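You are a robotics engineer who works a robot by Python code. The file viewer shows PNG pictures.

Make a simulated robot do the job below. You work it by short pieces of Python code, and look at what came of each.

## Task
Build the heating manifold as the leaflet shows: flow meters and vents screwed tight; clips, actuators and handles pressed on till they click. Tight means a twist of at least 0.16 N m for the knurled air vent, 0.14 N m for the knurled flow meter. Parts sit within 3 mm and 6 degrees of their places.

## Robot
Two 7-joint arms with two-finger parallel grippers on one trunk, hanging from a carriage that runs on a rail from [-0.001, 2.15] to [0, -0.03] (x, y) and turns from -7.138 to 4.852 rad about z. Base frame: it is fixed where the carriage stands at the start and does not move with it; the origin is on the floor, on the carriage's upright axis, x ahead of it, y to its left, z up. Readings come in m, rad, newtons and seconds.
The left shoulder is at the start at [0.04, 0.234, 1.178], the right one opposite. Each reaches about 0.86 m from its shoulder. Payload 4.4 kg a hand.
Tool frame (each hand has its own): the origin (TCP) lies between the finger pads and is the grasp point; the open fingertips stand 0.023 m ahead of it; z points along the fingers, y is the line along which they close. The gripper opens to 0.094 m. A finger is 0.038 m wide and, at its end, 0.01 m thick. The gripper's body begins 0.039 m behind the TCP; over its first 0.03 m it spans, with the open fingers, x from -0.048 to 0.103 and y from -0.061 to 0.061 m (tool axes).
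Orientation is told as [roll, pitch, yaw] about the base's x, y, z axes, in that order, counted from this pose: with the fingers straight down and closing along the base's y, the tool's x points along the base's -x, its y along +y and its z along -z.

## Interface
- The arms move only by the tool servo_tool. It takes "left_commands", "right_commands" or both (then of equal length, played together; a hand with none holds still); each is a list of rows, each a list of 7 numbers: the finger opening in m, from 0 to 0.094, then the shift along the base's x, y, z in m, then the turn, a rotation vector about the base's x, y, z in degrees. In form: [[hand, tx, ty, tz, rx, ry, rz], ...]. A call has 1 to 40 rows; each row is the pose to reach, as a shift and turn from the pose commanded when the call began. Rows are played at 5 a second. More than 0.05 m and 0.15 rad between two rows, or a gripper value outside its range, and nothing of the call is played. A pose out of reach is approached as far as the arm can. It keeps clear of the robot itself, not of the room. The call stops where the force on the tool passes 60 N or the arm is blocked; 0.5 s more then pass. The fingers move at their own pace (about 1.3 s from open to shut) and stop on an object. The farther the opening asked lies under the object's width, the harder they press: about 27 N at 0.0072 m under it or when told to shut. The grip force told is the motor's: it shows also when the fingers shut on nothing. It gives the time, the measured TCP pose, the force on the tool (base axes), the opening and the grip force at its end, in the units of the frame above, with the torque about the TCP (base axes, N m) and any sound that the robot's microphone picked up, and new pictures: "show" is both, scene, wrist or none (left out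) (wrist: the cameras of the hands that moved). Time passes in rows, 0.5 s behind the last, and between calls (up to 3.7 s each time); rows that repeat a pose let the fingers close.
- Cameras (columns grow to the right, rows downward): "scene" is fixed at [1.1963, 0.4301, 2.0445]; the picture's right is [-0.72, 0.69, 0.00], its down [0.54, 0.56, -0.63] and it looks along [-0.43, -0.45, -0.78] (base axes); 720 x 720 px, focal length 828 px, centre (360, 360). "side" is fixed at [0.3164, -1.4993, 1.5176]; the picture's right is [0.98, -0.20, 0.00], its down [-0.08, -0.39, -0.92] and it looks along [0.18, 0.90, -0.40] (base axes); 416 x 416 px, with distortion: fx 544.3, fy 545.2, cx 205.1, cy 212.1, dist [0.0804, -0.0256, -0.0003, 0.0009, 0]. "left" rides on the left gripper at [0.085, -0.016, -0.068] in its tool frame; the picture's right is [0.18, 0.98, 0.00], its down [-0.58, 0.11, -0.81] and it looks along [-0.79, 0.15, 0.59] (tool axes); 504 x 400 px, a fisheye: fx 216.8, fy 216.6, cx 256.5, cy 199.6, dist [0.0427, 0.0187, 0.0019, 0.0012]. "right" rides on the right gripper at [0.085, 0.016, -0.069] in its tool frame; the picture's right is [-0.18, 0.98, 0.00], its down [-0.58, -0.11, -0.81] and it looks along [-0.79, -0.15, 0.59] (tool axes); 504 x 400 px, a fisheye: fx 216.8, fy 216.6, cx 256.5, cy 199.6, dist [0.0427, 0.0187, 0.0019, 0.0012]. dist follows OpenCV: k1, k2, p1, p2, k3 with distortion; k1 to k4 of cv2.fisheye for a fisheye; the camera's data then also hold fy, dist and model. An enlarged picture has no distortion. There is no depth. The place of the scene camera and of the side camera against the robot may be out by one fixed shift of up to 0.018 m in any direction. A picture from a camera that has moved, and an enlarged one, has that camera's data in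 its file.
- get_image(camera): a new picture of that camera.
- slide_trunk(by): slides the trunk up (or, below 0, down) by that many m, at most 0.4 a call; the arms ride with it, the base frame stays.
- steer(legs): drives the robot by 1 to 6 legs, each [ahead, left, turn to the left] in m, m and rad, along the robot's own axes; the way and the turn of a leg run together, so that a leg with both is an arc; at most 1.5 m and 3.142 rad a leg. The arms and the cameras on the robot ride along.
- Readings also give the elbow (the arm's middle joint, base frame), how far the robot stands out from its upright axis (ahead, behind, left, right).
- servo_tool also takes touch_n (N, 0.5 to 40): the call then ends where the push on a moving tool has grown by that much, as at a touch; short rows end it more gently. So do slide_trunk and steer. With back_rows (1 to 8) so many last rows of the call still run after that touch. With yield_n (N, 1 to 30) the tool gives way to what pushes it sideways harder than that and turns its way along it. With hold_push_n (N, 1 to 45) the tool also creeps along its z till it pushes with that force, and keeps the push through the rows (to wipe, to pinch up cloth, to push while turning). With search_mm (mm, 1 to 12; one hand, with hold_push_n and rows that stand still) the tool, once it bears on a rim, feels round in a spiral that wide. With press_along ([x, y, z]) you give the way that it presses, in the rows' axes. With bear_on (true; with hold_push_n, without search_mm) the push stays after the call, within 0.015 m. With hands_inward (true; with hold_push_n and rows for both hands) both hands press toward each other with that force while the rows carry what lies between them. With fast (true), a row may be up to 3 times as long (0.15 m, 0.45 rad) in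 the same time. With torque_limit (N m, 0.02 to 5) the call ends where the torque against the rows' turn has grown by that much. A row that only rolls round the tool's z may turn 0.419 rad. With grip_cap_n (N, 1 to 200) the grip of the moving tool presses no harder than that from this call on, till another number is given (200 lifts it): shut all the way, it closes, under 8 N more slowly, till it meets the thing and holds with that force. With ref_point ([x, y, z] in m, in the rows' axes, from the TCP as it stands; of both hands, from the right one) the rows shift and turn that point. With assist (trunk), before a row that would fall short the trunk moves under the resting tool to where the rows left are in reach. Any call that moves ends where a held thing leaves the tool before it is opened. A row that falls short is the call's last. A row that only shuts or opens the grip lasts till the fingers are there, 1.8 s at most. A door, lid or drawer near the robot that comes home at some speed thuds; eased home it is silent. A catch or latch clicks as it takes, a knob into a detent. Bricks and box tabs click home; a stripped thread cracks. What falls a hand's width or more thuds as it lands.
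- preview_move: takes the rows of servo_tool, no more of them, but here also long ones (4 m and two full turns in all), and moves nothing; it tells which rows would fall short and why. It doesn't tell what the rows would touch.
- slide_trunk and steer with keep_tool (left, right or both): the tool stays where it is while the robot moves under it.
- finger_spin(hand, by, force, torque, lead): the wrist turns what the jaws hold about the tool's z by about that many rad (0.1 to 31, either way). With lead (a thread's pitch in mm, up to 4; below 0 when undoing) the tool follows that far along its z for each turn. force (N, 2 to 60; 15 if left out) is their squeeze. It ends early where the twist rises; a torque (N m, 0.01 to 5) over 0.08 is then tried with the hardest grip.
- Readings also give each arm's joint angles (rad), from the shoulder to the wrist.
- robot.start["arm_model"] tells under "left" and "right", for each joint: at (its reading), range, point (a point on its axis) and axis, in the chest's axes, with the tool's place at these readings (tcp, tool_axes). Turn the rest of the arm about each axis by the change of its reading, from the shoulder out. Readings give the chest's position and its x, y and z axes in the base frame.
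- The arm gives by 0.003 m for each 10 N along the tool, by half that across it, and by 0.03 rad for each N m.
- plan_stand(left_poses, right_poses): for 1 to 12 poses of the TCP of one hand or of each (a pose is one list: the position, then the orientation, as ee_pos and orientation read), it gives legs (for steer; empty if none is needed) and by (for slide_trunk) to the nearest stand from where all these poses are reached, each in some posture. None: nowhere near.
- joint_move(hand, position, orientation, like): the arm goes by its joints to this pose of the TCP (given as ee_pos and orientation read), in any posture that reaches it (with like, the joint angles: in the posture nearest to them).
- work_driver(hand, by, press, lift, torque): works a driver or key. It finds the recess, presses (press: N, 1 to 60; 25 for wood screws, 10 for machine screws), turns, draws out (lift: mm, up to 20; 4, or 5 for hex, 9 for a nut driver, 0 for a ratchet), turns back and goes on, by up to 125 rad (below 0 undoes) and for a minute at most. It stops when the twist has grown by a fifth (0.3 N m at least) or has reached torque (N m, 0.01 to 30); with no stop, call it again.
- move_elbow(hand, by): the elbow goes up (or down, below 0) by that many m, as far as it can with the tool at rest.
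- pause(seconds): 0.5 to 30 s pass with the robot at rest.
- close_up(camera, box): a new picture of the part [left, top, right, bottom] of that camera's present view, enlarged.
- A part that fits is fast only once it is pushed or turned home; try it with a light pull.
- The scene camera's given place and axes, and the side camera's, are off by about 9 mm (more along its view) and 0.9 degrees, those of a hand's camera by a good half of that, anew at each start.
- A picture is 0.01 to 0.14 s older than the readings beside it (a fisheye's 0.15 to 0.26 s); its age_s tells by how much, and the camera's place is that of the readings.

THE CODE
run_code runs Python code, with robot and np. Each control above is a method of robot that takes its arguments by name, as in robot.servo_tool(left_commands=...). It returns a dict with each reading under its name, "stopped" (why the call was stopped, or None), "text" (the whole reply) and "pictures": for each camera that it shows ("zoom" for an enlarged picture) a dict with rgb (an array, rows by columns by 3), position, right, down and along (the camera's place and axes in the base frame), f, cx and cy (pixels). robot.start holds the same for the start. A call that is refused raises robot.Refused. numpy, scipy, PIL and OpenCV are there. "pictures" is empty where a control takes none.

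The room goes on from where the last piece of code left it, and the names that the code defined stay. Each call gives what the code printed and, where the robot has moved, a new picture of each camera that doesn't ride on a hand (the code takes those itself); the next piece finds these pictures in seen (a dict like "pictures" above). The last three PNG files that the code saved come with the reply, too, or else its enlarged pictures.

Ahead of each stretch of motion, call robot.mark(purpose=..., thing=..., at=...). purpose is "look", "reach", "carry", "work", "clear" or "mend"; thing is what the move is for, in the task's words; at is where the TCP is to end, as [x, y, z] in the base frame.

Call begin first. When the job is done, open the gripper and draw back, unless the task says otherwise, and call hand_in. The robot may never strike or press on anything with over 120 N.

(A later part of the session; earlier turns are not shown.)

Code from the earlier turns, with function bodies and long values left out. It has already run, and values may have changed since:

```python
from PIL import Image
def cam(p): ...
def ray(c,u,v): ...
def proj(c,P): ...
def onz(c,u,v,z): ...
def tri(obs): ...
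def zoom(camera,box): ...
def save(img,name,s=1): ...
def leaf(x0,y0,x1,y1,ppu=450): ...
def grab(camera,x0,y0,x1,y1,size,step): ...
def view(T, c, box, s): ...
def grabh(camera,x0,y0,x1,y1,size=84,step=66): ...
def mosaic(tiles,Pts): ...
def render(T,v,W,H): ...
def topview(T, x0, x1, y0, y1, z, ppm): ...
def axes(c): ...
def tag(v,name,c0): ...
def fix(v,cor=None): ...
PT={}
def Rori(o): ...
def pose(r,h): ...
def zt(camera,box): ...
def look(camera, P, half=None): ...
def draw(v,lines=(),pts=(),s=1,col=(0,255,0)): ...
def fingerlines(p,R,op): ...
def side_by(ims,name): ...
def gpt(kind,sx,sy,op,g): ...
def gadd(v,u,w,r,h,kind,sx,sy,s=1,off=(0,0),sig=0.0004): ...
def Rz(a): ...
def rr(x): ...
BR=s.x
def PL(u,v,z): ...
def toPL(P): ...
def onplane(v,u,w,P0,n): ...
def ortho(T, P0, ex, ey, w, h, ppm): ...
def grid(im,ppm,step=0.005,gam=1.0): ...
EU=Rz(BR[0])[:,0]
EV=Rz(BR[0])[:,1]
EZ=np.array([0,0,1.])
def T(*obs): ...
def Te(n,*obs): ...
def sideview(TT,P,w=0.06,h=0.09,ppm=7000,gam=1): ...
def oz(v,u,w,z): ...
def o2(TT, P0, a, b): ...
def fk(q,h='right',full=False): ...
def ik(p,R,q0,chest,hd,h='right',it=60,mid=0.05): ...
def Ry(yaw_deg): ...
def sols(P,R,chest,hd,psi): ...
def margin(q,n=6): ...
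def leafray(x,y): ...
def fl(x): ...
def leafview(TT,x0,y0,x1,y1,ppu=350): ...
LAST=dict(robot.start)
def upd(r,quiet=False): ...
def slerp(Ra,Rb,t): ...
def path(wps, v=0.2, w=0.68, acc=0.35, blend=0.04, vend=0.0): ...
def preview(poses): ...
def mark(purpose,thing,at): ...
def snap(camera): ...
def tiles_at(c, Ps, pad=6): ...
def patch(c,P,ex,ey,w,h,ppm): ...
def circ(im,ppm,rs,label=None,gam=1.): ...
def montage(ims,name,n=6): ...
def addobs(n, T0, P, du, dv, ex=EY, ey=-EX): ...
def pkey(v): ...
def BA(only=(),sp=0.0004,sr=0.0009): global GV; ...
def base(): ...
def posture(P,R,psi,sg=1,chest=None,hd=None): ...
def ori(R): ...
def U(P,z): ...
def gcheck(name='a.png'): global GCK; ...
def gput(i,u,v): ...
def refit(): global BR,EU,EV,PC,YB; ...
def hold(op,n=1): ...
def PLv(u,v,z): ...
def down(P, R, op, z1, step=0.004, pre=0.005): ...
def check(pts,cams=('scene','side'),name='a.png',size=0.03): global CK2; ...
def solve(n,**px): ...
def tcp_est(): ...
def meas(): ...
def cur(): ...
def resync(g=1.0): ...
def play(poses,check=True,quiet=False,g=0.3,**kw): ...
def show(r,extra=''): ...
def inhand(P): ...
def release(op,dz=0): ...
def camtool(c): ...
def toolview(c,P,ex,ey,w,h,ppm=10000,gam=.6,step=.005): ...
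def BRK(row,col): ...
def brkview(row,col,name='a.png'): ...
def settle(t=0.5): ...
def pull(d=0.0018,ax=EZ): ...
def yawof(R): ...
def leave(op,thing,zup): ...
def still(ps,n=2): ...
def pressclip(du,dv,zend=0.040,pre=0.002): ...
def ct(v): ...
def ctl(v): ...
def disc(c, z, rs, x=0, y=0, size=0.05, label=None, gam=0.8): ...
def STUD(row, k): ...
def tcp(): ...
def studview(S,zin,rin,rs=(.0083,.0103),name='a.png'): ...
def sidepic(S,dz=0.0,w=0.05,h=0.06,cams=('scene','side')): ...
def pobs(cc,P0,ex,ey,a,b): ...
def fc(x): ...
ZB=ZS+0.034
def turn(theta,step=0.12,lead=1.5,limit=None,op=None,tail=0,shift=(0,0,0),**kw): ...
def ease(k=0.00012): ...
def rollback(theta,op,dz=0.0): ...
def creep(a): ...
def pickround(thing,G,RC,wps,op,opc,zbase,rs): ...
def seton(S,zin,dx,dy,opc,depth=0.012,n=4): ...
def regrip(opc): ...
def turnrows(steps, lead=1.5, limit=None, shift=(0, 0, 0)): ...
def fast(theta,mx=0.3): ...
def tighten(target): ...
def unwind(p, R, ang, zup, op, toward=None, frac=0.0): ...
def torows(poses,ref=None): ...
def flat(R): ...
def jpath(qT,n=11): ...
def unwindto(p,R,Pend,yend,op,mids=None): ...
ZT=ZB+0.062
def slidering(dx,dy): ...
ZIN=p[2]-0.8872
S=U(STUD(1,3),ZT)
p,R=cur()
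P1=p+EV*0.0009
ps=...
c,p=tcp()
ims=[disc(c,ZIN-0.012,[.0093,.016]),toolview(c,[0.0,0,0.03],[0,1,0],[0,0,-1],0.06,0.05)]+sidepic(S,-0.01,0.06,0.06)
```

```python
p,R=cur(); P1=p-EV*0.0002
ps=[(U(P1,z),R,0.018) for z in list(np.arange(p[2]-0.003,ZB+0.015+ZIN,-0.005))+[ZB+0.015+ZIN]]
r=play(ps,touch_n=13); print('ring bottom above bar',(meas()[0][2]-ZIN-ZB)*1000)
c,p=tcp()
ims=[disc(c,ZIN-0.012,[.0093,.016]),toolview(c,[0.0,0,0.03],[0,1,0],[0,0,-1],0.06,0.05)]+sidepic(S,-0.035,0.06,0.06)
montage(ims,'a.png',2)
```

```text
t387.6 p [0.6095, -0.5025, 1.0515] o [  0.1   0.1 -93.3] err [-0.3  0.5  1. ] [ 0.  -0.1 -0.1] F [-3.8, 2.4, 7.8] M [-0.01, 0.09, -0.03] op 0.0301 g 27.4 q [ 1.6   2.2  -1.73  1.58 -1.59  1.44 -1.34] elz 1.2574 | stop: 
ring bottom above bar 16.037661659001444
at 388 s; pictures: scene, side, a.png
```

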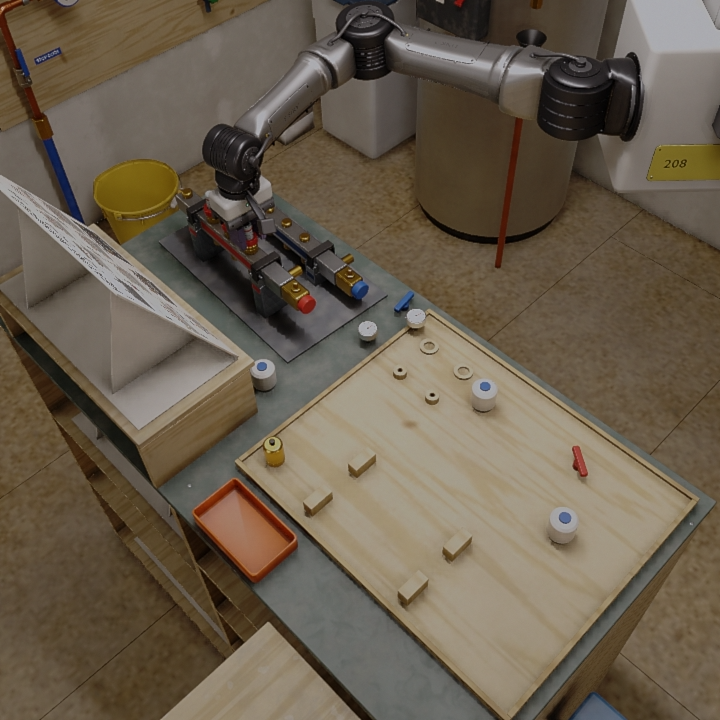

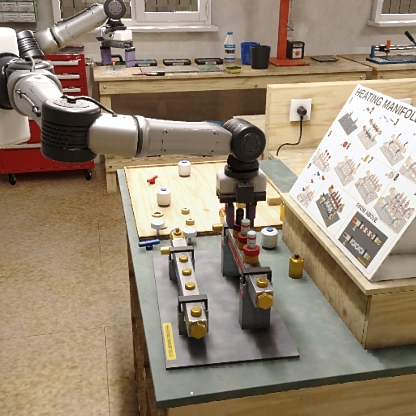

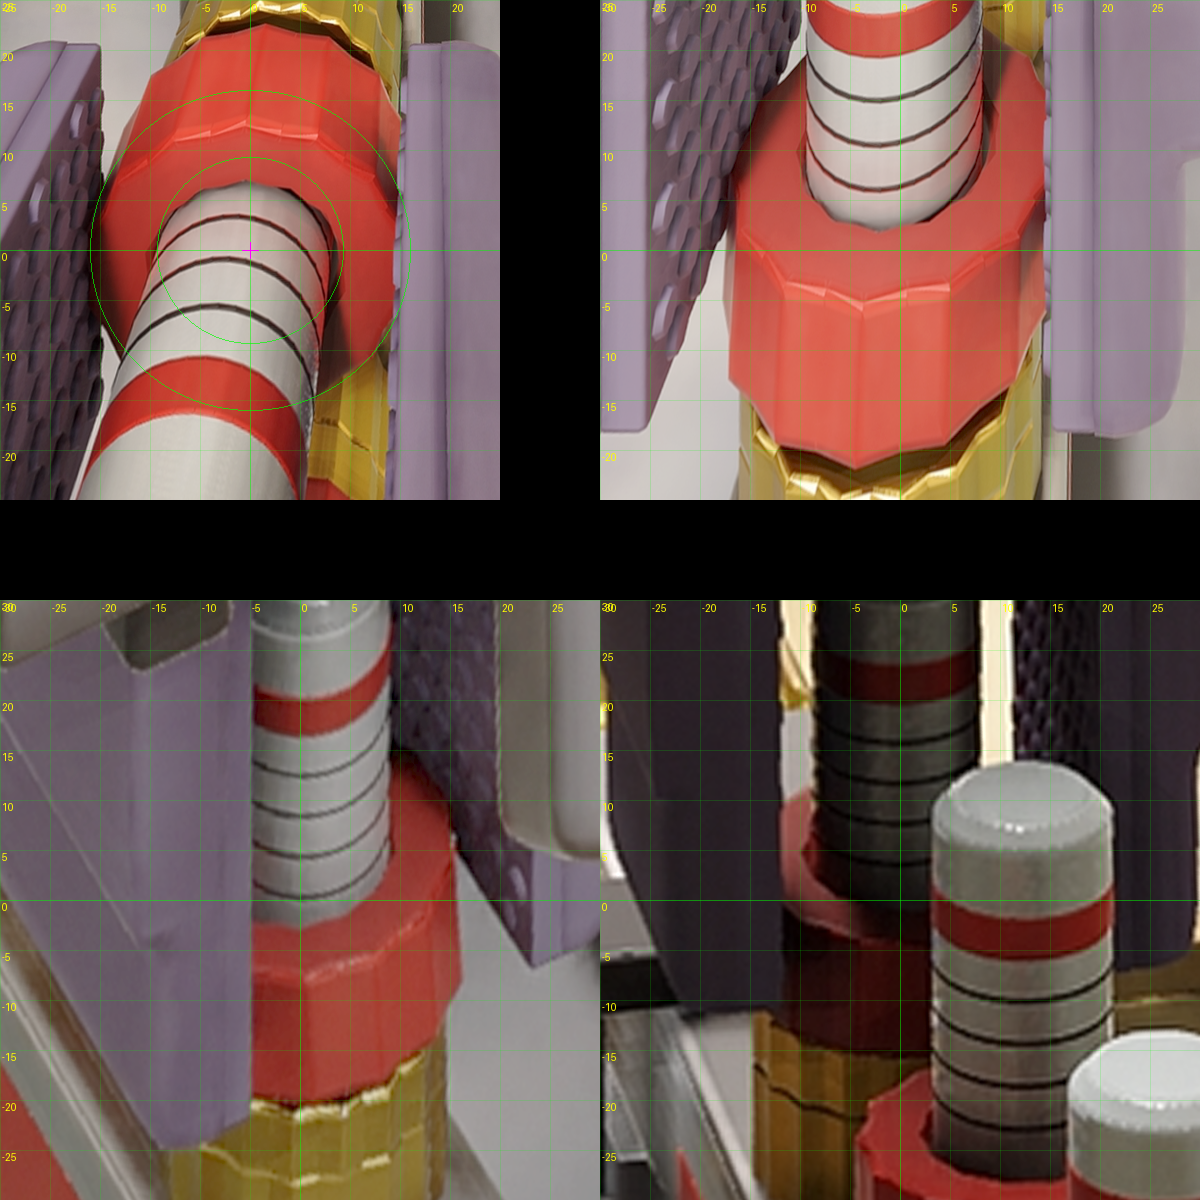

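```python
p,R=leave(0.044,'ring',1.12); show(LAST)
sc=snap('scene'); sd=snap('side')
V=PT['vA']
a=grid(patch(sd,np.array([0.76,-0.484,0.95]),np.array([1.,0,0]),EZ,0.16,0.18,5000)[0],5000,step=.01,gam=.9)
b=grid(patch(sc,np.array([0.76,-0.43,1.008]),np.array([1.,0,0]),np.array([0,1.,0]),0.16,0.30,3000)[0],3000,step=.01,gam=.7)
montage([a,b],'a.png',2)
```

```text
t388.8 p [0.6089, -0.5038, 1.0507] o [  0.1   0.1 -93.3]  F [1.0, -0.4, 0.0] M [0.0, 0.01, -0.01] op 0.0441 g 0.1 q [ 1.6   2.2  -1.73  1.58 -1.59  1.43 -1.34] elz 1.2574 | stop: 
    >> {'left_mean force': [-0.24, 0.32, -0.48], 'right_mean force': [0.06, -0.26, -0.19], 'heard': 'snap', 'fingers rolled': 10.647, 'strokes': 5}
at 389 s; pictures: scene, side, a.png
```

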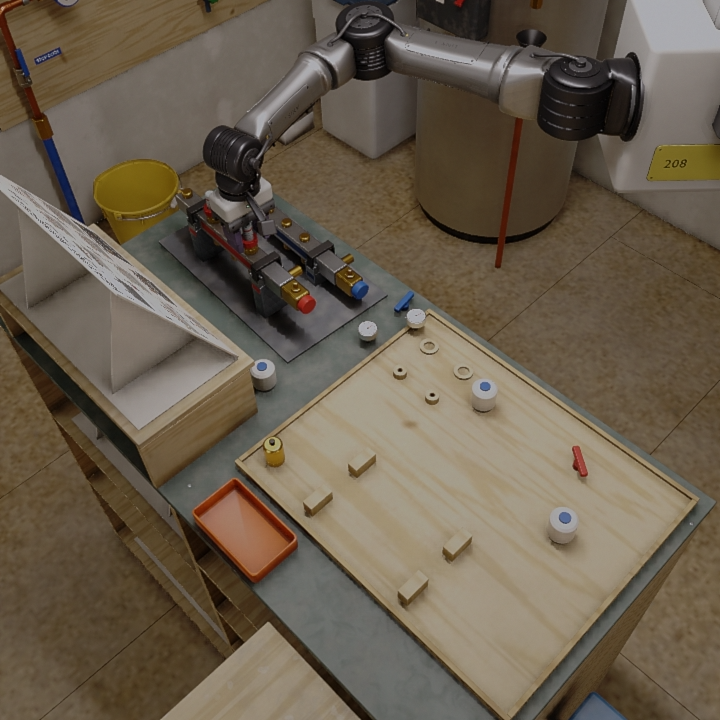

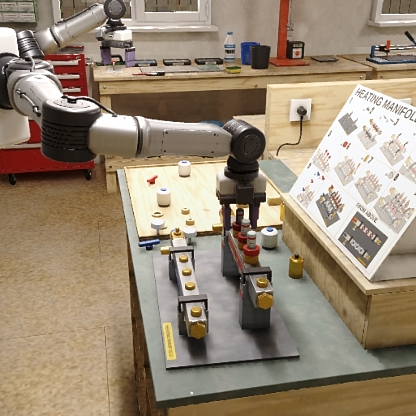

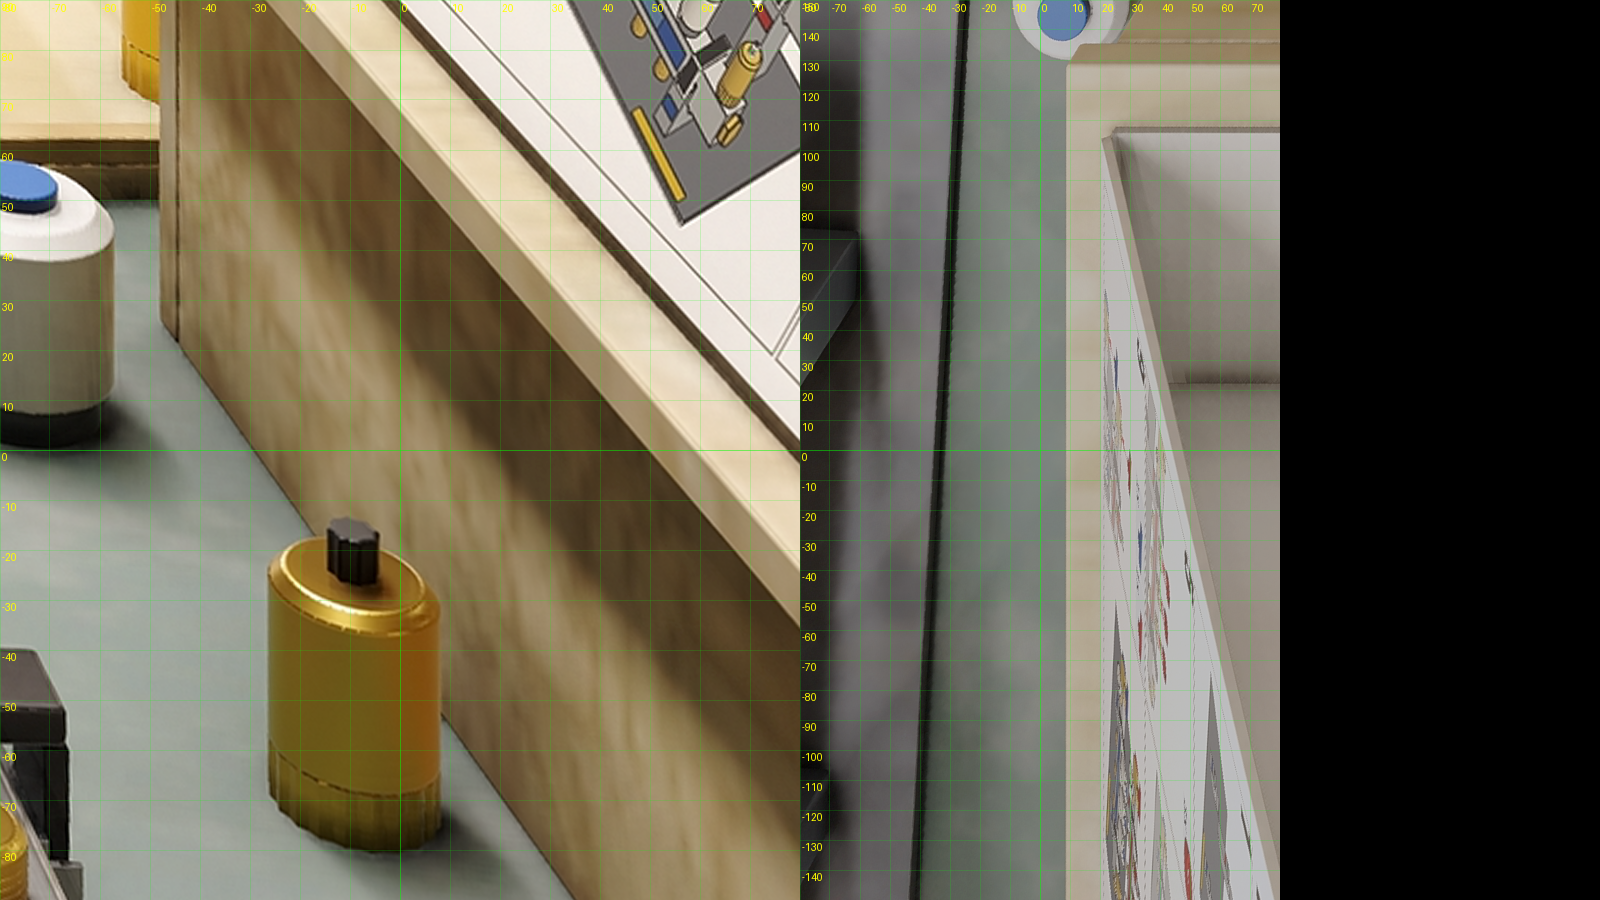

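```python
p,R=cur()
a=grid(patch(sd,p+EZ*0.09,EU,EZ,0.22,0.28,3500)[0],3500,step=.01,gam=.7)
d=p-fix(sc)['position']; d[2]=0; d/=np.linalg.norm(d); ex=np.cross(d,EZ)
b=grid(patch(sc,p+EZ*0.09,EV,EZ,0.28,0.28,3500)[0],3500,step=.01,gam=.6)
montage([a,b],'a.png',2)
z1=robot.close_up(camera='scene',box=[180,100,320,240])['pictures']['zoom']['rgb']; z2=robot.close_up(camera='side',box=[185,110,305,250])['pictures']['zoom']['rgb']
montage([z1,np.array(Image.fromarray(z2).resize((z2.shape[1]*720//z2.shape[0],720)))],'b.png',2)
```

```text
at 389 s; pictures: a.png, b.png
```

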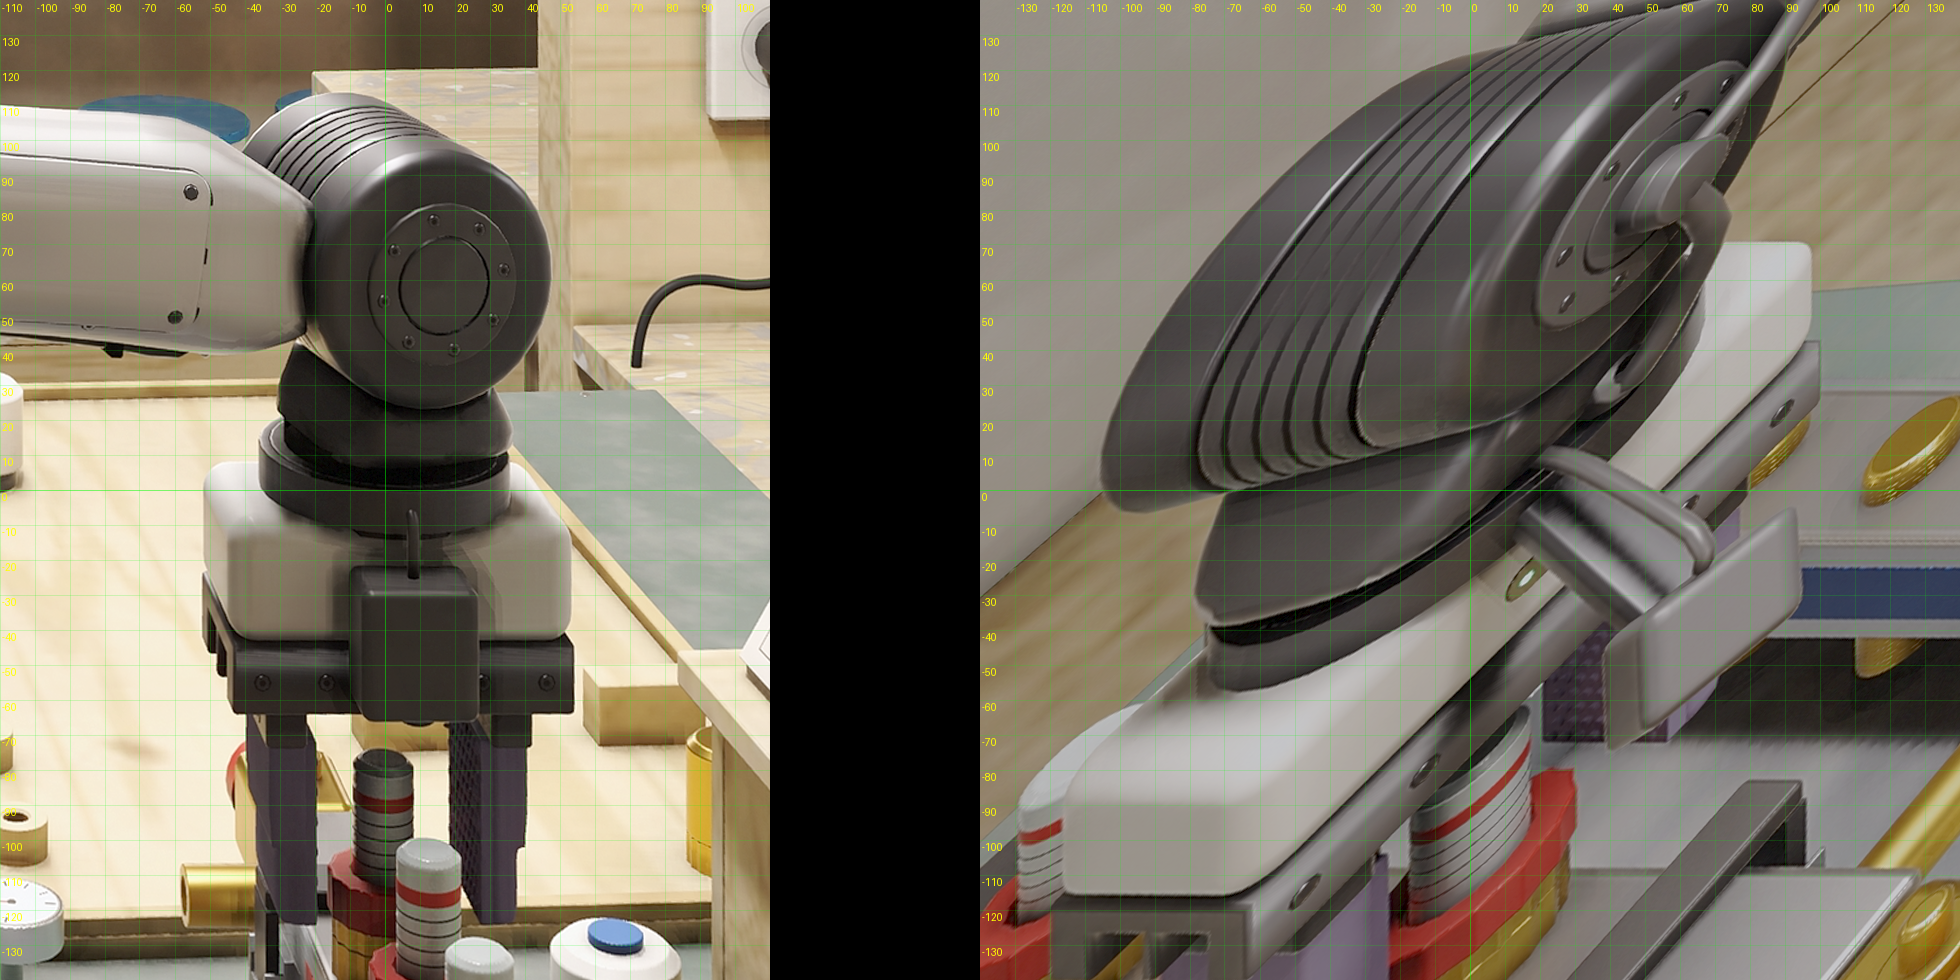

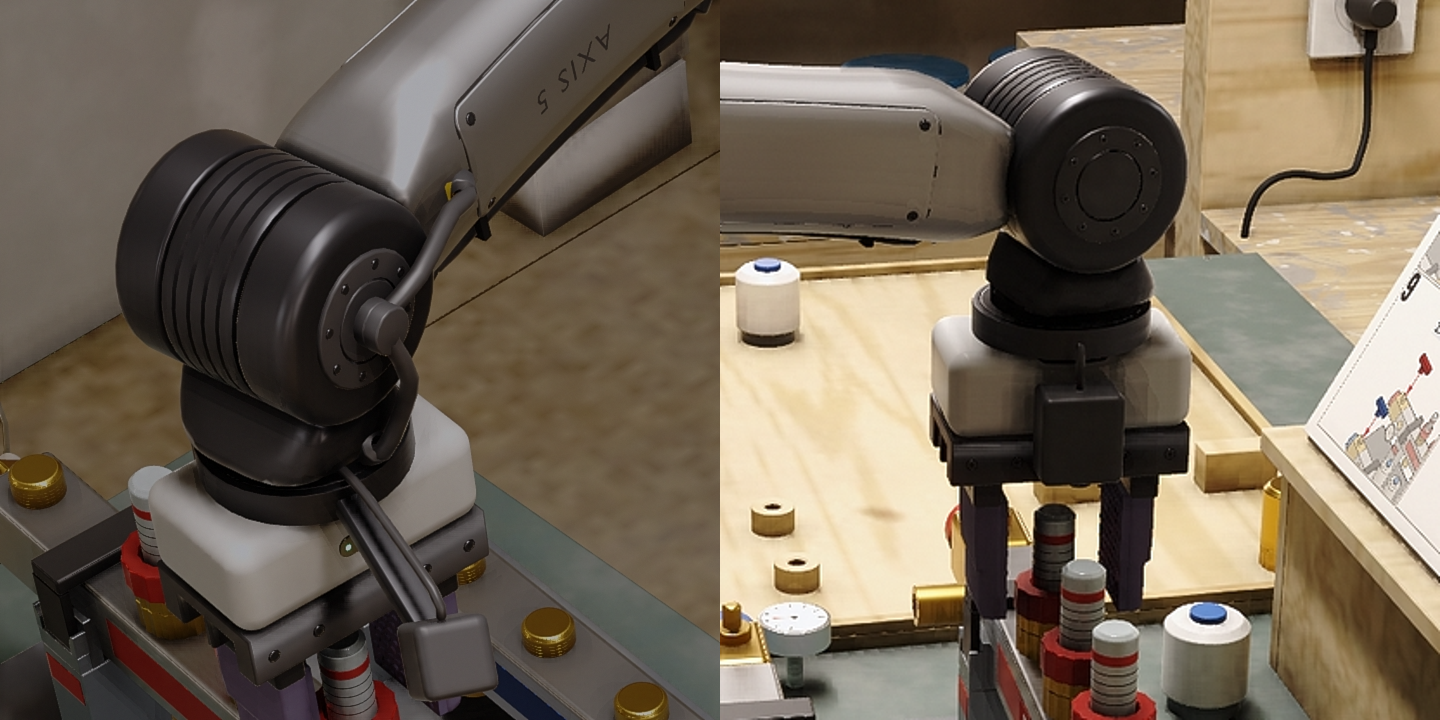

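```python
def boxpts(x0,x1,y0,y1,z0,z1,s=6):
    g=[np.linspace(a,b,max(2,int(np.ceil((b-a)/s))+1)) for a,b in((x0,x1),(y0,y1),(z0,z1))]
    X=np.stack(np.meshgrid(*g,indexing='ij'),-1).reshape(-1,3)
    m=np.zeros(len(X),bool)
    for k,(a,b) in enumerate(((x0,x1),(y0,y1),(z0,z1))): m|=np.isclose(X[:,k],a)|np.isclose(X[:,k],b)
    return X[m]
def gparts(op):
    h=op*500; t=np.linspace(0,2*np.pi,28,endpoint=False)
    d={'fing':np.r_[boxpts(-19,19,h,h+12,-5,23),boxpts(-19,19,-h-12,-h,-5,23),boxpts(-19,19,h,h+15,-39,-5),boxpts(-19,19,-h-15,-h,-39,-5)],
       'body':boxpts(-29,29,-50,50,-92,-39,8),'dark':boxpts(-48,-28,-17,17,-80,-39),'cam':np.r_[boxpts(68,103,-2,34,-92,-55,8),boxpts(29,70,0,24,-98,-80,8)],
       'flange':np.array([[38*np.cos(a),38*np.sin(a),z] for a in t for z in(-92,-108,-125)]),
       'wrist':np.array([[56*np.cos(a)*np.cos(e),56*np.sin(a)*np.cos(e),-162+50*np.sin(e)] for a in t for e in np.linspace(-1.3,1.3,7)])}
    return {k:v/1000 for k,v in d.items()}
def sdbox(P,lo,hi):
    q=np.maximum(np.array(lo)-P,P-np.array(hi)); return np.linalg.norm(np.maximum(q,0),axis=1)+np.minimum(q.max(1),0)
def sdcyl(P,C,r,z1):
    a=np.hypot(P[:,0]-C[0],P[:,1]-C[1])-r; b=P[:,2]-z1; return np.hypot(np.maximum(a,0),np.maximum(b,0))+np.minimum(np.maximum(a,b),0)
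O0=PL(0,0,0)
def plc(P): d=P-O0; return np.stack([d@EU,d@EV,P[:,2]],1)
OBS={'table':lambda P:P[:,2]-0.878,
 'box':lambda P:sdbox(P,[0.782,-0.9,0.8],[1.1,-0.31,1.0]),
 'lid':lambda P:sdbox(P,[0.769,-0.9,0.998],[1.1,-0.30,1.008]),
 'leaf':lambda P:np.maximum.reduce([((0.783+(P[:,2]-1.012)*0.572)-P[:,0])*0.868,P[:,1]+0.32,1.008-P[:,2]]),
 'flow':lambda P:sdbox(plc(P),[0.041,BR[3]-0.19,0.969],[0.079,BR[3]+0.225,1.004]),
 'fpil':lambda P:np.minimum(*[sdbox(plc(P),[0.028,BR[3]+s-0.016,0.8],[0.092,BR[3]+s+0.016,1.011]) for s in(-0.1,0.1)]),
 'ret':lambda P:sdbox(plc(P),[-0.079,BR[3]-0.19,0.8],[-0.041,BR[3]+0.225,0.954]),
 'rpil':lambda P:np.minimum(*[sdbox(plc(P),[-0.09,BR[3]+s-0.012,0.8],[-0.03,BR[3]+s+0.012,0.961]) for s in(-0.1,0.1)]),
 'rstud':lambda P:np.minimum.reduce([sdcyl(P,STUD(0,k),.0105,0.9638) for k in range(4)]),
 'fm':lambda P:np.minimum.reduce([np.minimum(sdcyl(P,STUD(1,k),.016,1.034),sdcyl(P,STUD(1,k),.009,1.066)) for k in(1,2,3)]),
 'spin':lambda P:np.minimum(sdcyl(P,PL(BR[2],BR[3]+.186,0),.005,1.021),sdcyl(P,PL(BR[1],BR[3]+.186,0),.005,0.971)),
 'aA':lambda P:sdcyl(P,PT['aA'],.021,0.931)}
def clear(p,R,op,obs=None,G=None,det=False,skip=()):
    G=G or gparts(op); best=(9,'','')
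    out=[]
    for gn,X in G.items():
        P=p+X@R.T
        for on,f in (obs or OBS).items():
            if on in skip: continue
            d=f(P).min(); out.append((round(d*1000,1),gn,on))
    out.sort(); return out[:4] if det else out[0]
print(STUD(1,1),STUD(1,0),STUD(0,0))
def Rlean(az,th,camup):
    # wrist leans towards azimuth az by th; closing axis level
    a=np.radians(az);t=np.radians(th); l=np.array([np.cos(a),np.sin(a),0]); z=-(l*np.sin(t)+EZ*np.cos(t))
    x=l*np.cos(t)-EZ*np.sin(t)
    if camup: x=-x
    return np.stack([x,np.cross(z,x),z],1)
VA=np.array([0.7505,-0.484,0.914]); G=gparts(0.042); res=[]
for camup in(0,1):
  for az in range(95,270,10):
    for th in range(10,62,5):
        Rg=Rlean(az,th,camup)
        for xo in(-0.006,0,0.006):
            pg=VA-Rg@np.array([xo,0,0.012])
            c=clear(pg,Rg,0.042,G=G); res.append((c[0],camup,az,th,xo,c[1:]))
res.sort(key=lambda a:-a[0])
for r_ in res[:25]: print(r_)
```

```text
[ 0.603146   -0.61401278  1.0141    ] [ 0.59818543 -0.70387597  1.0141    ] [ 0.47818763 -0.69725194  0.9638    ]
(np.float64(2.4), 0, 155, 30, -0.006, ('fing', 'box'))
(np.float64(0.9), 0, 155, 25, -0.006, ('cam', 'flow'))
(np.float64(-0.9), 0, 145, 25, -0.006, ('fing', 'box'))
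(np.float64(-0.9), 0, 215, 25, -0.006, ('fing', 'box'))
(np.float64(-1.2), 0, 145, 30, -0.006, ('fing', 'box'))
(np.float64(-1.2), 0, 215, 30, -0.006, ('fing', 'box'))
(np.float64(-1.3), 0, 145, 35, -0.006, ('fing', 'box'))
(np.float64(-1.3), 1, 145, 35, 0.006, ('fing', 'box'))
(np.float64(-1.7), 0, 155, 35, -0.006, ('flange', 'fpil'))
(np.float64(-1.7), 1, 155, 35, 0.006, ('flange', 'fpil'))
(np.float64(-2.3), 0, 155, 25, 0, ('fing', 'box'))
(np.float64(-2.3), 0, 155, 30, 0, ('fing', 'box'))
(np.float64(-2.3), 0, 155, 35, 0, ('fing', 'box'))
(np.float64(-2.3), 1, 155, 35, 0, ('fing', 'box'))
(np.float64(-2.6), 0, 145, 20, -0.006, ('body', 'lid'))
(np.float64(-2.7), 0, 155, 20, 0, ('cam', 'flow'))
(np.float64(-2.8), 1, 165, 35, 0, ('cam', 'leaf'))
(np.float64(-3.5), 0, 215, 35, -0.006, ('cam', 'fm'))
(np.float64(-3.7), 0, 135, 25, -0.006, ('body', 'lid'))
(np.float64(-3.7), 0, 135, 30, -0.006, ('fing', 'box'))
(np.float64(-3.7), 0, 225, 25, -0.006, ('body', 'lid'))
(np.float64(-3.7), 0, 225, 30, -0.006, ('fing', 'box'))
(np.float64(-3.7), 1, 135, 30, 0.006, ('fing', 'box'))
(np.float64(-3.8), 0, 135, 35, -0.006, ('fing', 'box'))
(np.float64(-3.8), 0, 225, 35, -0.006, ('fing', 'box'))
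at 389 s; pictures: none, as the robot has not moved
```

```python
from scipy.optimize import minimize
def contact(pg,Rg,C,z0,z1):
    zs=np.linspace(z0,z1,200); Pt=(np.c_[np.full(200,C[0]),np.full(200,C[1]),zs]-pg)@Rg
    m=(np.abs(Pt[:,0])<0.017)&(Pt[:,2]<0.022)&(Pt[:,2]>-0.02); return (zs[m].min(),zs[m].max()) if m.any() else (z1,z1)
G=gparts(0.040); GA=np.concatenate(list(G.values()))
OB2={k:OBS[k] for k in('table','box','lid','leaf','flow','fpil','fm','spin','aA')}
def cl2(p,R,X=GA,obs=OB2): P=p+X@R.T; return min(f(P).min() for f in obs.values())
def pose_of(x,camup):
    Rg=Rlean(x[0],x[1],camup); return np.array([VA[0],VA[1],0.9215])-Rg@np.array([x[2]/1000,0,x[3]/1000]),Rg
for camup,x0 in((0,[155,28,-6,5]),(0,[210,25,-6,5]),(1,[160,35,6,5])):
  for L in(0.012,0.018):
    def cost(x):
        pg,Rg=pose_of(x,camup); a,b=contact(pg,Rg,VA,0.88,0.9215)
        return -cl2(pg,Rg)*1000+max(0,L-(b-a))*3000+max(0,0.9205-b)*3000
    o=minimize(cost,x0,method='Nelder-Mead',options=dict(maxfev=500,initial_simplex=np.array([x0]+[np.array(x0)+d for d in np.diag([8,5,-4,4])])))
    pg,Rg=pose_of(o.x,camup); print(camup,L,np.round(o.x,1),np.round(contact(pg,Rg,VA,0.88,0.9215),4),clear(pg,Rg,0.04,G=G,det=True))
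im=grid(patch(sd,PL(BR[2],BR[3]-0.1,0.95),EU,EZ,0.14,0.16,5000)[0],5000,step=.01,gam=.7)
im2=grid(patch(sc,PL(BR[2]+0.02,BR[3]+0.1,0.95),EV,EZ,0.14,0.16,5000)[0],5000,step=.01,gam=.5)
montage([im,im2],'a.png',2)
```

```text
0 0.012 [154.5  26.2 -17.3   0.8] [0.8979 0.9207] [(np.float64(7.5), 'cam', 'flow'), (np.float64(7.5), 'fing', 'box'), (np.float64(7.5), 'fing', 'table'), (np.float64(7.5), 'flange', 'fpil')]
0 0.018 [155.   26.2 -17.1   0.6] [0.8977 0.9211] [(np.float64(7.5), 'cam', 'flow'), (np.float64(7.5), 'cam', 'fpil'), (np.float64(7.5), 'fing', 'box'), (np.float64(7.5), 'fing', 'table')]
0 0.012 [213.1  21.2 -16.9  -6.1] [0.8915 0.9215] [(np.float64(3.4), 'cam', 'flow'), (np.float64(3.4), 'cam', 'fm'), (np.float64(3.4), 'fing', 'table'), (np.float64(3.6), 'fing', 'box')]
0 0.018 [209.5  26.1 -10.8   4.1] [0.9017 0.9215] [(np.float64(2.1), 'cam', 'flow'), (np.float64(2.1), 'cam', 'fm'), (np.float64(2.1), 'fing', 'box'), (np.float64(6.6), 'dark', 'lid')]
1 0.012 [143.7  31.7  14.   11.7] [0.9094 0.9215] [(np.float64(4.3), 'cam', 'lid'), (np.float64(4.3), 'fing', 'box'), (np.float64(4.4), 'body', 'fpil'), (np.float64(5.1), 'cam', 'leaf')]
1 0.018 [151.   34.    9.8   7. ] [0.9034 0.9215] [(np.float64(1.4), 'cam', 'leaf'), (np.float64(1.4), 'cam', 'lid'), (np.float64(1.4), 'fing', 'box'), (np.float64(1.5), 'flange', 'fpil')]
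at 389 s; pictures: a.png
```

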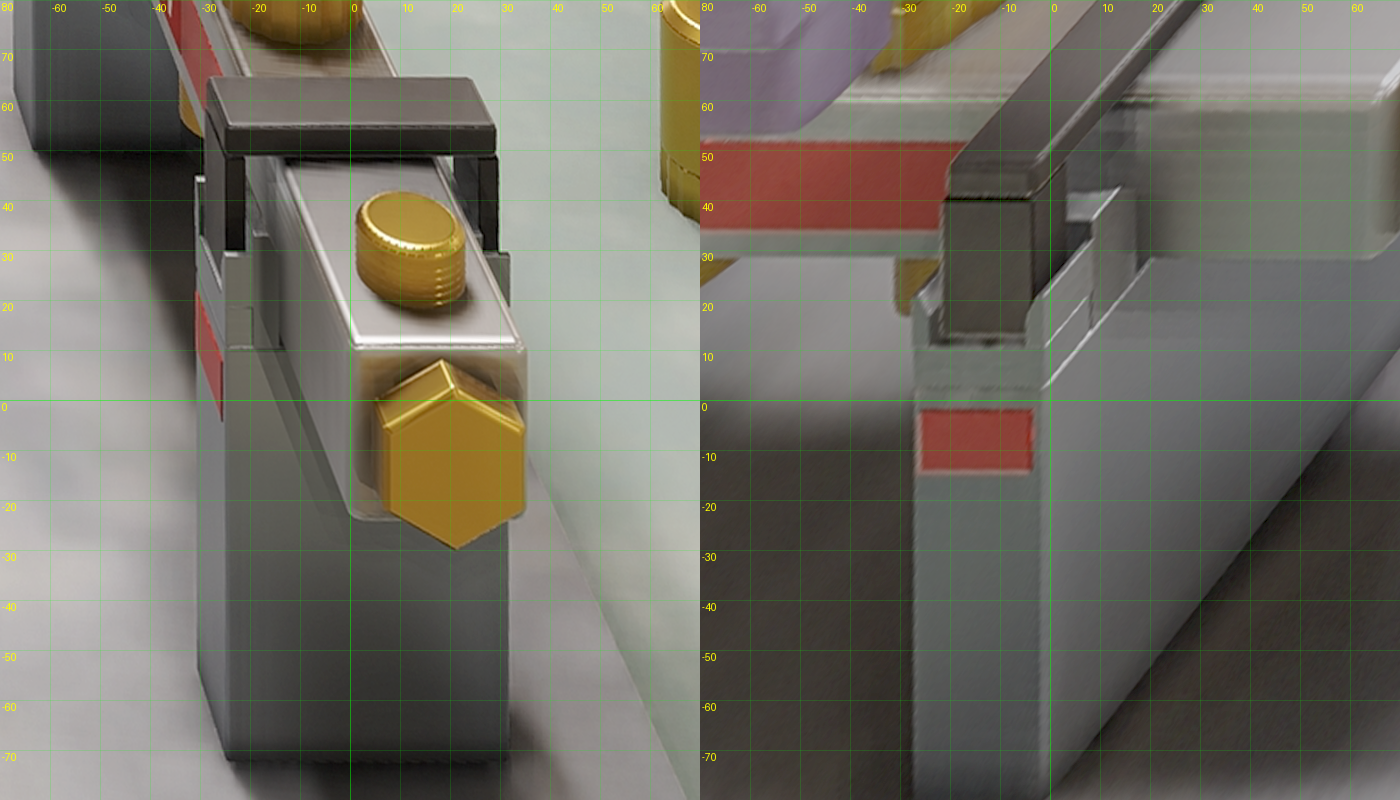

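```python
OBS['fpil']=lambda P:np.minimum(*[sdbox(plc(P),[0.030,BR[3]+s-0.015,0.8],[0.090,BR[3]+s+0.015,1.011]) for s in(-0.1,0.1)])
OB2={k:OBS[k] for k in('table','box','lid','leaf','flow','fpil','fm','spin','aA')}
XG=np.array([155.,26.,-16.0,1.5]); PGA,RGA=pose_of(XG,0); print(PGA,clear(PGA,RGA,0.04,det=True),contact(PGA,RGA,VA,0.88,0.9215))
t=np.linspace(0,2*np.pi,16,endpoint=False)
VP=(np.array([[VA[0]+.016*np.cos(a),VA[1]+.016*np.sin(a),z] for a in t for z in(0.879,0.9,0.924)])-PGA)@RGA
G=gparts(0.042); 
def hullpts(X,n=400):
    return X[np.random.RandomState(0).choice(len(X),min(n,len(X)),replace=False)]
def edges(X):
    lo,hi=X.min(0),X.max(0); return X[(np.isclose(X,lo)|np.isclose(X,hi)).sum(1)>=2]
h=21
parts=[boxpts(-19,19,h,h+12,-5,23),boxpts(-19,19,-h-12,-h,-5,23),boxpts(-19,19,h,h+15,-39,-5),boxpts(-19,19,-h-15,-h,-39,-5),boxpts(-29,29,-50,50,-92,-39,8),boxpts(-48,-28,-17,17,-80,-39),boxpts(68,103,-2,34,-92,-55,6),boxpts(29,70,0,24,-98,-80,8)]
GE=np.concatenate([edges(x)/1000 for x in parts]+[G['flange'],G['wrist'][::2]]); print(len(GE))
KZ=np.array([0,0.025,0.055,0.09,0.13,0.18])
def apose(x,dz):
    K=np.r_[[np.zeros(4)],x.reshape(-1,4)]; v=[np.interp(dz,KZ,K[:,i]) for i in range(4)]
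    Rg=Rlean(XG[0]+v[2],XG[1]+v[3],0); return PGA+np.array([v[0]/1000,v[1]/1000,dz]),Rg
def prof(x,dzs):
    o=[]
    for dz in dzs:
        p_,R_=apose(x,dz); P=p_+GE@R_.T; Pv=p_+VP@R_.T
        d=min(f(P).min() for f in OB2.values()); dv=min(OB2[k](Pv).min() for k in('box','lid','leaf','flow','fpil','aA','fm'))
        dvent=min(sdcyl(P,VA,.016,.925).min(),sdcyl(P,VA,.006,.934).min())
        o.append((d*1000,dv*1000,dvent*1000))
    return np.array(o)
DZ=np.linspace(0.005,0.18,24)
def cost(x):
    o=prof(x,DZ); K=np.r_[[np.zeros(4)],x.reshape(-1,4)]; sl=np.diff(K,axis=0)/np.diff(KZ)[:,None]/1000
    return np.exp(-(o[:,0]-8)/3).sum()+np.exp(-(o[:,1]-8)/3).sum()+np.exp(-(o[:,2]-3)/1.0).sum()+1.0*(np.diff(sl,axis=0)**2).sum()+0.5*(sl**2).sum()
x0=np.array([[-2,2,0,0],[-8,8,-15,0],[-16,14,-25,0],[-22,20,-25,0],[-26,24,-25,0]],float).ravel()
import time;t0=time.time()
o=minimize(cost,x0,method='L-BFGS-B',options=dict(eps=0.2,maxiter=25)); XA=o.x
print(time.time()-t0,o.fun); print(np.round(XA.reshape(-1,4),1)); print(np.round(np.c_[DZ*1000,prof(XA,DZ)],1))
```

```text
[ 0.73687071 -0.47764456  0.91583425] [(np.float64(6.4), 'cam', 'flow'), (np.float64(7.0), 'fing', 'box'), (np.float64(8.8), 'fing', 'table'), (np.float64(9.2), 'cam', 'fpil')] (np.float64(0.8987688442211055), np.float64(0.9215))
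694
77.20084571838379 38.95178688183839
[[ -6.8  18.7 -23.9  12.4]
 [-24.4  12.3 -47.3  11.7]
 [-31.   12.7 -37.4 -15.3]
 [-27.7  19.6 -25.8  -0.7]
 [-25.9  24.1 -24.9   0.2]]
[[  5.    5.9  16.1   3.7]
 [ 12.6   3.   17.7   2.7]
 [ 20.2   1.7  19.6   3.5]
 [ 27.8   5.6  23.6   8.8]
 [ 35.4   3.8  30.2  10.5]
 [ 43.    5.5  34.7  13.6]
 [ 50.7  10.1  28.2  18.7]
 [ 58.3   9.6  30.9  23.7]
 [ 65.9   7.1  34.2  31.3]
 [ 73.5   4.8  34.9  38.8]
 [ 81.1  14.7  30.3  45.9]
 [ 88.7  22.1  34.7  52.5]
 [ 96.3  22.5  35.   60.8]
 [103.9  21.   32.2  69.2]
 [111.5  20.2  34.6  77.3]
 [119.1  22.5  37.1  85. ]
 [126.7  27.7  35.6  92.4]
 [134.3  33.9  34.8  99.4]
 [142.   39.8  36.4 106.5]
 [149.6  45.8  39.4 113.5]
 [157.2  50.3  43.6 120.6]
 [164.8  53.9  48.7 127.7]
 [172.4  57.4  54.3 134.9]
 [180.   61.   60.4 142.1]]
at 389 s; pictures: none, as the robot has not moved
```

```python
Cc=np.array([85,16,-69.]); cr,cd,ca=np.array([-.18,.98,0]),np.array([-.58,-.11,-.81]),np.array([-.79,-.15,.59])
cb=edges(boxpts(-14,14,-14,14,-11,5,7)); CAMPTS=np.r_[Cc+cb[:,:1]*cr+cb[:,1:2]*cd+cb[:,2:]*ca,
   [np.array([30,6,-92])+(np.array([84,15,-82])-[30,6,-92])*s+np.array([0,a,b]) for s in np.linspace(0,1,6) for a in(-8,8) for b in(-12,7)]]/1000
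_gp=gparts
def gparts(op):
    d=_gp(op); d['cam']=CAMPTS; return d
parts=[boxpts(-19,19,h,h+12,-5,23,10),boxpts(-19,19,-h-12,-h,-5,23,10),boxpts(-19,19,h,h+15,-39,-5,10),boxpts(-19,19,-h-15,-h,-39,-5,10),boxpts(-29,29,-50,50,-92,-39,10),boxpts(-48,-28,-17,17,-80,-39,9)]
GE=np.concatenate([edges(x)/1000 for x in parts]+[CAMPTS,G['flange'][::2],G['wrist'][::3]]); print(len(GE))
SP=[STUD(1,3)]
def dall(P):
    Q=plc(P)
    return np.minimum.reduce([P[:,2]-0.878,OBS['box'](P),OBS['lid'](P),OBS['leaf'](P),sdbox(Q,[0.042,-0.2,0.969],[0.078,0.215,1.004]),sdbox(Q,[0.030,BR[3]+.085,0.8],[0.090,BR[3]+.115,1.011]),sdcyl(P,SP[0],.016,1.034),sdcyl(P,SP[0],.009,1.066),OBS['aA'](P)])
def mk(x):
    XG=np.array([x[0],x[1],-15.0,2.0]); pg,Rg=pose_of(XG,0); K=np.r_[[np.zeros(4)],x[2:].reshape(-1,4)]; KZ=[0,0.04,0.11]; out=[]
    for dz in np.linspace(0,0.11,23):
        v=[np.interp(dz,KZ,K[:,i]) for i in range(4)]; out.append((pg+np.array([v[0]/1000,v[1]/1000,dz]),Rlean(x[0]+v[2],x[1]+v[3],0)))
    return out
def prof(x):
    ps=mk(x); pg,Rg=ps[0]; VPl=(np.array([[VA[0]+.016*np.cos(a),VA[1]+.016*np.sin(a),z] for a in t for z in(0.89,0.924)])-pg)@Rg
    P=np.concatenate([p_+GE@R_.T for p_,R_ in ps]); Pv=np.concatenate([p_+VPl@R_.T for p_,R_ in ps]); n=len(ps)
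    return np.c_[dall(P).reshape(n,-1).min(1),dall(Pv).reshape(n,-1).min(1),np.minimum(sdcyl(P,VA,.016,.925),sdcyl(P,VA,.006,.934)).reshape(n,-1).min(1)]*1000
def cost(x):
    o=prof(x); return np.exp(-(o[:,0]-8)/2).sum()+np.exp(-(o[:,1]-8)/2).sum()+np.exp(-(o[:,2]-3.5)/0.7).sum()+((x[2:]/15)**2).sum()*0.3+max(0,abs(x[5])-4)**2
rs=np.random.RandomState(1); m=np.array([160,28,-8,4,-5,0,-18,10,-15,0.]); sg=np.array([5,3,4,4,6,3,6,6,8,4.]); t0=time.time()
for it in range(28):
    X=m+sg*rs.randn(50,10); X[0]=m; f=np.array([cost(x) for x in X]); i=np.argsort(f)[:10]; m=X[i].mean(0); sg=0.7*sg+0.3*(X[i].std(0)*1.25+0.05)
XA=m; print(time.time()-t0,cost(m),np.round(m,1)); print(np.round(prof(m).T,1))
```

```text
436
30.364101886749268 62.76707028133044 [149.7  24.9 -16.2  15.9 -14.9  -0.3 -29.6  13.1 -37.4 -11.9]
[[ 4.1  5.6  6.1  5.7  5.4  4.4  4.3  3.5  4.2  4.5  7.4  8.1  9.4 10.4 10.5 12.7 15.5 16.4 17.2 17.4 18.4 19.7 21. ]
 [12.  17.  20.1 22.4 24.8 27.1 29.6 31.8 34.1 35.2 34.  29.3 24.8 23.2 26.6 29.6 30.9 32.2 29.5 29.5 33.1 36.8 40.4]
 [ 5.4  4.9  5.   5.3  4.5  5.6  8.7 12.8 16.9 19.1 22.2 25.9 29.9 33.9 38.  42.3 46.7 51.2 55.8 60.4 65.1 69.6 74.2]]
at 389 s; pictures: none, as the robot has not moved
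```

```python
def stat(x,camup):
    pg,Rg=pose_of(x,camup); a,b=contact(pg,Rg,VA,0.88,0.9215)
    return -dall(pg+GE@Rg.T).min()*1000+max(0,0.015-(b-a))*3000+max(0,0.9205-b)*3000
for camup,x0 in((1,[145,32,12,8]),(1,[160,35,12,8]),(1,[130,30,14,8]),(1,[215,30,14,8]),(0,[160,28,-14,2]),(0,[175,28,-14,2])):
    o=minimize(stat,x0,args=(camup,),method='Nelder-Mead',options=dict(maxfev=600,initial_simplex=np.array([x0]+[np.array(x0)+d for d in np.diag([8,5,3,4])])))
    pg,Rg=pose_of(o.x,camup); print(camup,np.round(o.x,1),round(o.fun,1),np.round(contact(pg,Rg,VA,0.88,0.9215),4),[(float(a),b,c) for a,b,c in clear(pg,Rg,0.042,det=True)])
```

```text
1 [148.7  31.2  16.4   9.2] -6.3 [0.9065 0.9215] [(3.0, 'flange', 'fpil'), (4.9, 'wrist', 'fpil'), (6.3, 'cam', 'lid'), (6.3, 'fing', 'box')]
1 [149.3  30.6  15.5   9.1] -6.0 [0.9065 0.9215] [(4.8, 'flange', 'fpil'), (6.0, 'cam', 'lid'), (6.0, 'fing', 'box'), (6.4, 'wrist', 'fpil')]
1 [148.4  31.1  16.8   9.1] -6.2 [0.9065 0.9215] [(3.0, 'flange', 'fpil'), (4.8, 'wrist', 'fpil'), (6.2, 'body', 'fpil'), (6.2, 'cam', 'lid')]
1 [212.1  37.6  14.4  10.1] -3.5 [0.9065 0.9215] [(-13.4, 'wrist', 'fm'), (-1.7, 'wrist', 'flow'), (3.5, 'cam', 'leaf'), (4.2, 'fing', 'box')]
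0 [148.   25.1 -17.3   7.8] -7.2 [0.9059 0.9209] [(6.2, 'cam', 'flow'), (7.2, 'fing', 'box'), (10.4, 'dark', 'lid'), (10.8, 'body', 'lid')]
0 [156.6  29.6 -11.9   8.1] -6.0 [0.9057 0.9215] [(5.0, 'cam', 'flow'), (5.8, 'flange', 'fpil'), (6.0, 'fing', 'box'), (7.7, 'wrist', 'fpil')]
at 389 s; pictures: none, as the robot has not moved
```

```python
G=gparts(0.041); GF=np.concatenate(list(G.values())); print(len(GF))
def stat2(x):
    pg,Rg=pose_of(x,1); a,b=contact(pg,Rg,VA,0.88,0.9215)
    return -dall(pg+GF@Rg.T).min()*1000+max(0,0.015-(b-a))*3000+max(0,0.9205-b)*3000+max(0,x[2]-15)
x0=[149,30,14,9]
o=minimize(stat2,x0,method='Nelder-Mead',options=dict(maxfev=500,initial_simplex=np.array([x0]+[np.array(x0)+d for d in np.diag([5,2,2,2])])))
XG=o.x; PGA,RGA=pose_of(XG,1); print(np.round(XG,1),o.fun,PGA,contact(PGA,RGA,VA,0.88,0.9215),[(float(a),b,c) for a,b,c in clear(PGA,RGA,0.041,det=True)])
VP=np.array([[VA[0]+.016*np.cos(a),VA[1]+.016*np.sin(a),z] for a in t for z in(0.879,0.9,0.924)])
lean=np.array([np.cos(np.radians(XG[0])),np.sin(np.radians(XG[0])),0])
for sl in(0.15,0.25,0.35):
    print(sl,[ (lambda c:(float(c[0]),c[1][:3],c[2]))(clear(PGA+(EZ+lean*sl)*dz,RGA,0.041,G=G)) for dz in(0.01,0.02,0.03,0.04,0.06,0.08,0.1,0.13)],[round(dall(VP+(EZ+lean*sl)*dz).min()*1000,1) for dz in(0.04,0.08,0.12)])
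```

```text
1606
[149.3  30.4  15.    9. ] -5.8695557962386475 [ 0.73544237 -0.47505699  0.9217181 ] (np.float64(0.9064849246231156), np.float64(0.9215)) [(5.9, 'cam', 'leaf'), (5.9, 'fing', 'box'), (5.9, 'flange', 'fpil'), (6.0, 'cam', 'lid')]
0.15 [(7.2, 'fin', 'box'), (6.4, 'bod', 'fpil'), (7.3, 'bod', 'lid'), (8.8, 'dar', 'fpil'), (11.5, 'fin', 'lid'), (5.9, 'fin', 'lid'), (6.7, 'fin', 'lid'), (33.1, 'fin', 'lid')] [np.float64(20.7), np.float64(12.8), np.float64(18.0)]
0.25 [(6.9, 'bod', 'fpil'), (4.5, 'bod', 'fpil'), (5.8, 'bod', 'fpil'), (6.1, 'dar', 'fpil'), (8.5, 'dar', 'fpil'), (12.0, 'fin', 'lid'), (14.8, 'fin', 'lid'), (34.1, 'bod', 'fm')] [np.float64(24.1), np.float64(19.7), np.float64(28.3)]
0.35 [(6.0, 'bod', 'fpil'), (2.6, 'bod', 'fpil'), (2.9, 'bod', 'fpil'), (4.0, 'bod', 'fpil'), (5.5, 'dar', 'fpil'), (7.8, 'dar', 'fpil'), (20.9, 'dar', 'fpil'), (31.0, 'bod', 'fm')] [np.float64(27.5), np.float64(26.6), np.float64(38.6)]
at 389 s; pictures: none, as the robot has not moved
```

```python
def AP(dz): return PGA+EZ*dz+lean*(0.18*min(dz,0.045)+0.28*max(0,dz-0.045))
def armclear(ps,q=None,verbose=True,skip=()):
    ch,hd=base(); q=np.array(LAST['right_joint angles']) if q is None else q; o=[]
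    for p_,R_,op in ps:
        q,err,el=ik(p_,R_,q,ch,hd,it=12,mid=0); w=p_-R_[:,2]*0.162
        A=np.array([w+(el-w)*s for s in np.linspace(0,1,25)]); da=min(f(A).min() for k,f in OBS.items())-0.042
        c=clear(p_,R_,op,skip=skip); o.append((float(c[0]),c[1][:3],c[2],round(da*1000),round(q[6],1),round(el[2],2),round(err*1000)))
    if verbose: print(' | '.join('%.0f %s-%s a%d q7 %.1f ez %.2f e%d'%x for x in o))
    return q
p,R=cur()
ps=still(path([(U(p,1.118),R,0.044,.025),(AP(0.17),slerp(R,RGA,0.85),0.042,.05),(AP(0.12),RGA,0.041,.02),(AP(0.06),RGA,0.041)],v=0.16,w=0.68))
print(len(ps)); q=armclear(ps); armclear([(AP(d),RGA,0.041) for d in(0.04,0.02,0)],q)
print(robot.preview_move(right_commands=torows(ps+[(AP(d),RGA,0.041) for d in(0.04,0.02,0)]))['text'])
```

```text
24
6 fin-fm a113 q7 -1.3 ez 1.26 e0 | 13 fin-fm a134 q7 -1.3 ez 1.26 e0 | 24 fin-fm a164 q7 -1.3 ez 1.27 e0 | 26 fin-fm a169 q7 -1.2 ez 1.27 e0 | 22 fin-fm a167 q7 -1.1 ez 1.27 e0 | 19 fin-fm a164 q7 -0.9 ez 1.26 e0 | 17 fin-fm a161 q7 -0.8 ez 1.26 e0 | 20 fin-fm a158 q7 -0.6 ez 1.26 e0 | 28 fin-fm a155 q7 -0.5 ez 1.25 e0 | 37 fin-fm a152 q7 -0.3 ez 1.25 e0 | 47 fin-fm a149 q7 -0.2 ez 1.25 e0 | 51 fin-fm a146 q7 -0.0 ez 1.25 e0 | 54 fin-fm a144 q7 0.1 ez 1.25 e0 | 54 dar-fm a142 q7 0.3 ez 1.24 e0 | 56 dar-fm a140 q7 0.5 ez 1.24 e0 | 55 bod-fm a135 q7 0.6 ez 1.24 e0 | 44 bod-fm a123 q7 0.8 ez 1.24 e0 | 34 bod-fm a105 q7 1.0 ez 1.23 e0 | 15 fin-lid a81 q7 1.1 ez 1.23 e0 | 11 fin-lid a63 q7 1.1 ez 1.22 e0 | 11 dar-fpil a52 q7 1.1 ez 1.22 e0 | 10 dar-fpil a48 q7 1.1 ez 1.22 e0 | 10 dar-fpil a48 q7 1.1 ez 1.22 e0 | 10 dar-fpil a48 q7 1.1 ez 1.22 e0
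8 dar-fpil a35 q7 1.1 ez 1.22 e0 | 6 bod-fpil a24 q7 1.1 ez 1.22 e0 | 6 cam-leaf a15 q7 1.2 ez 1.21 e0
every row is in reach
at 389 s; pictures: scene, side
```

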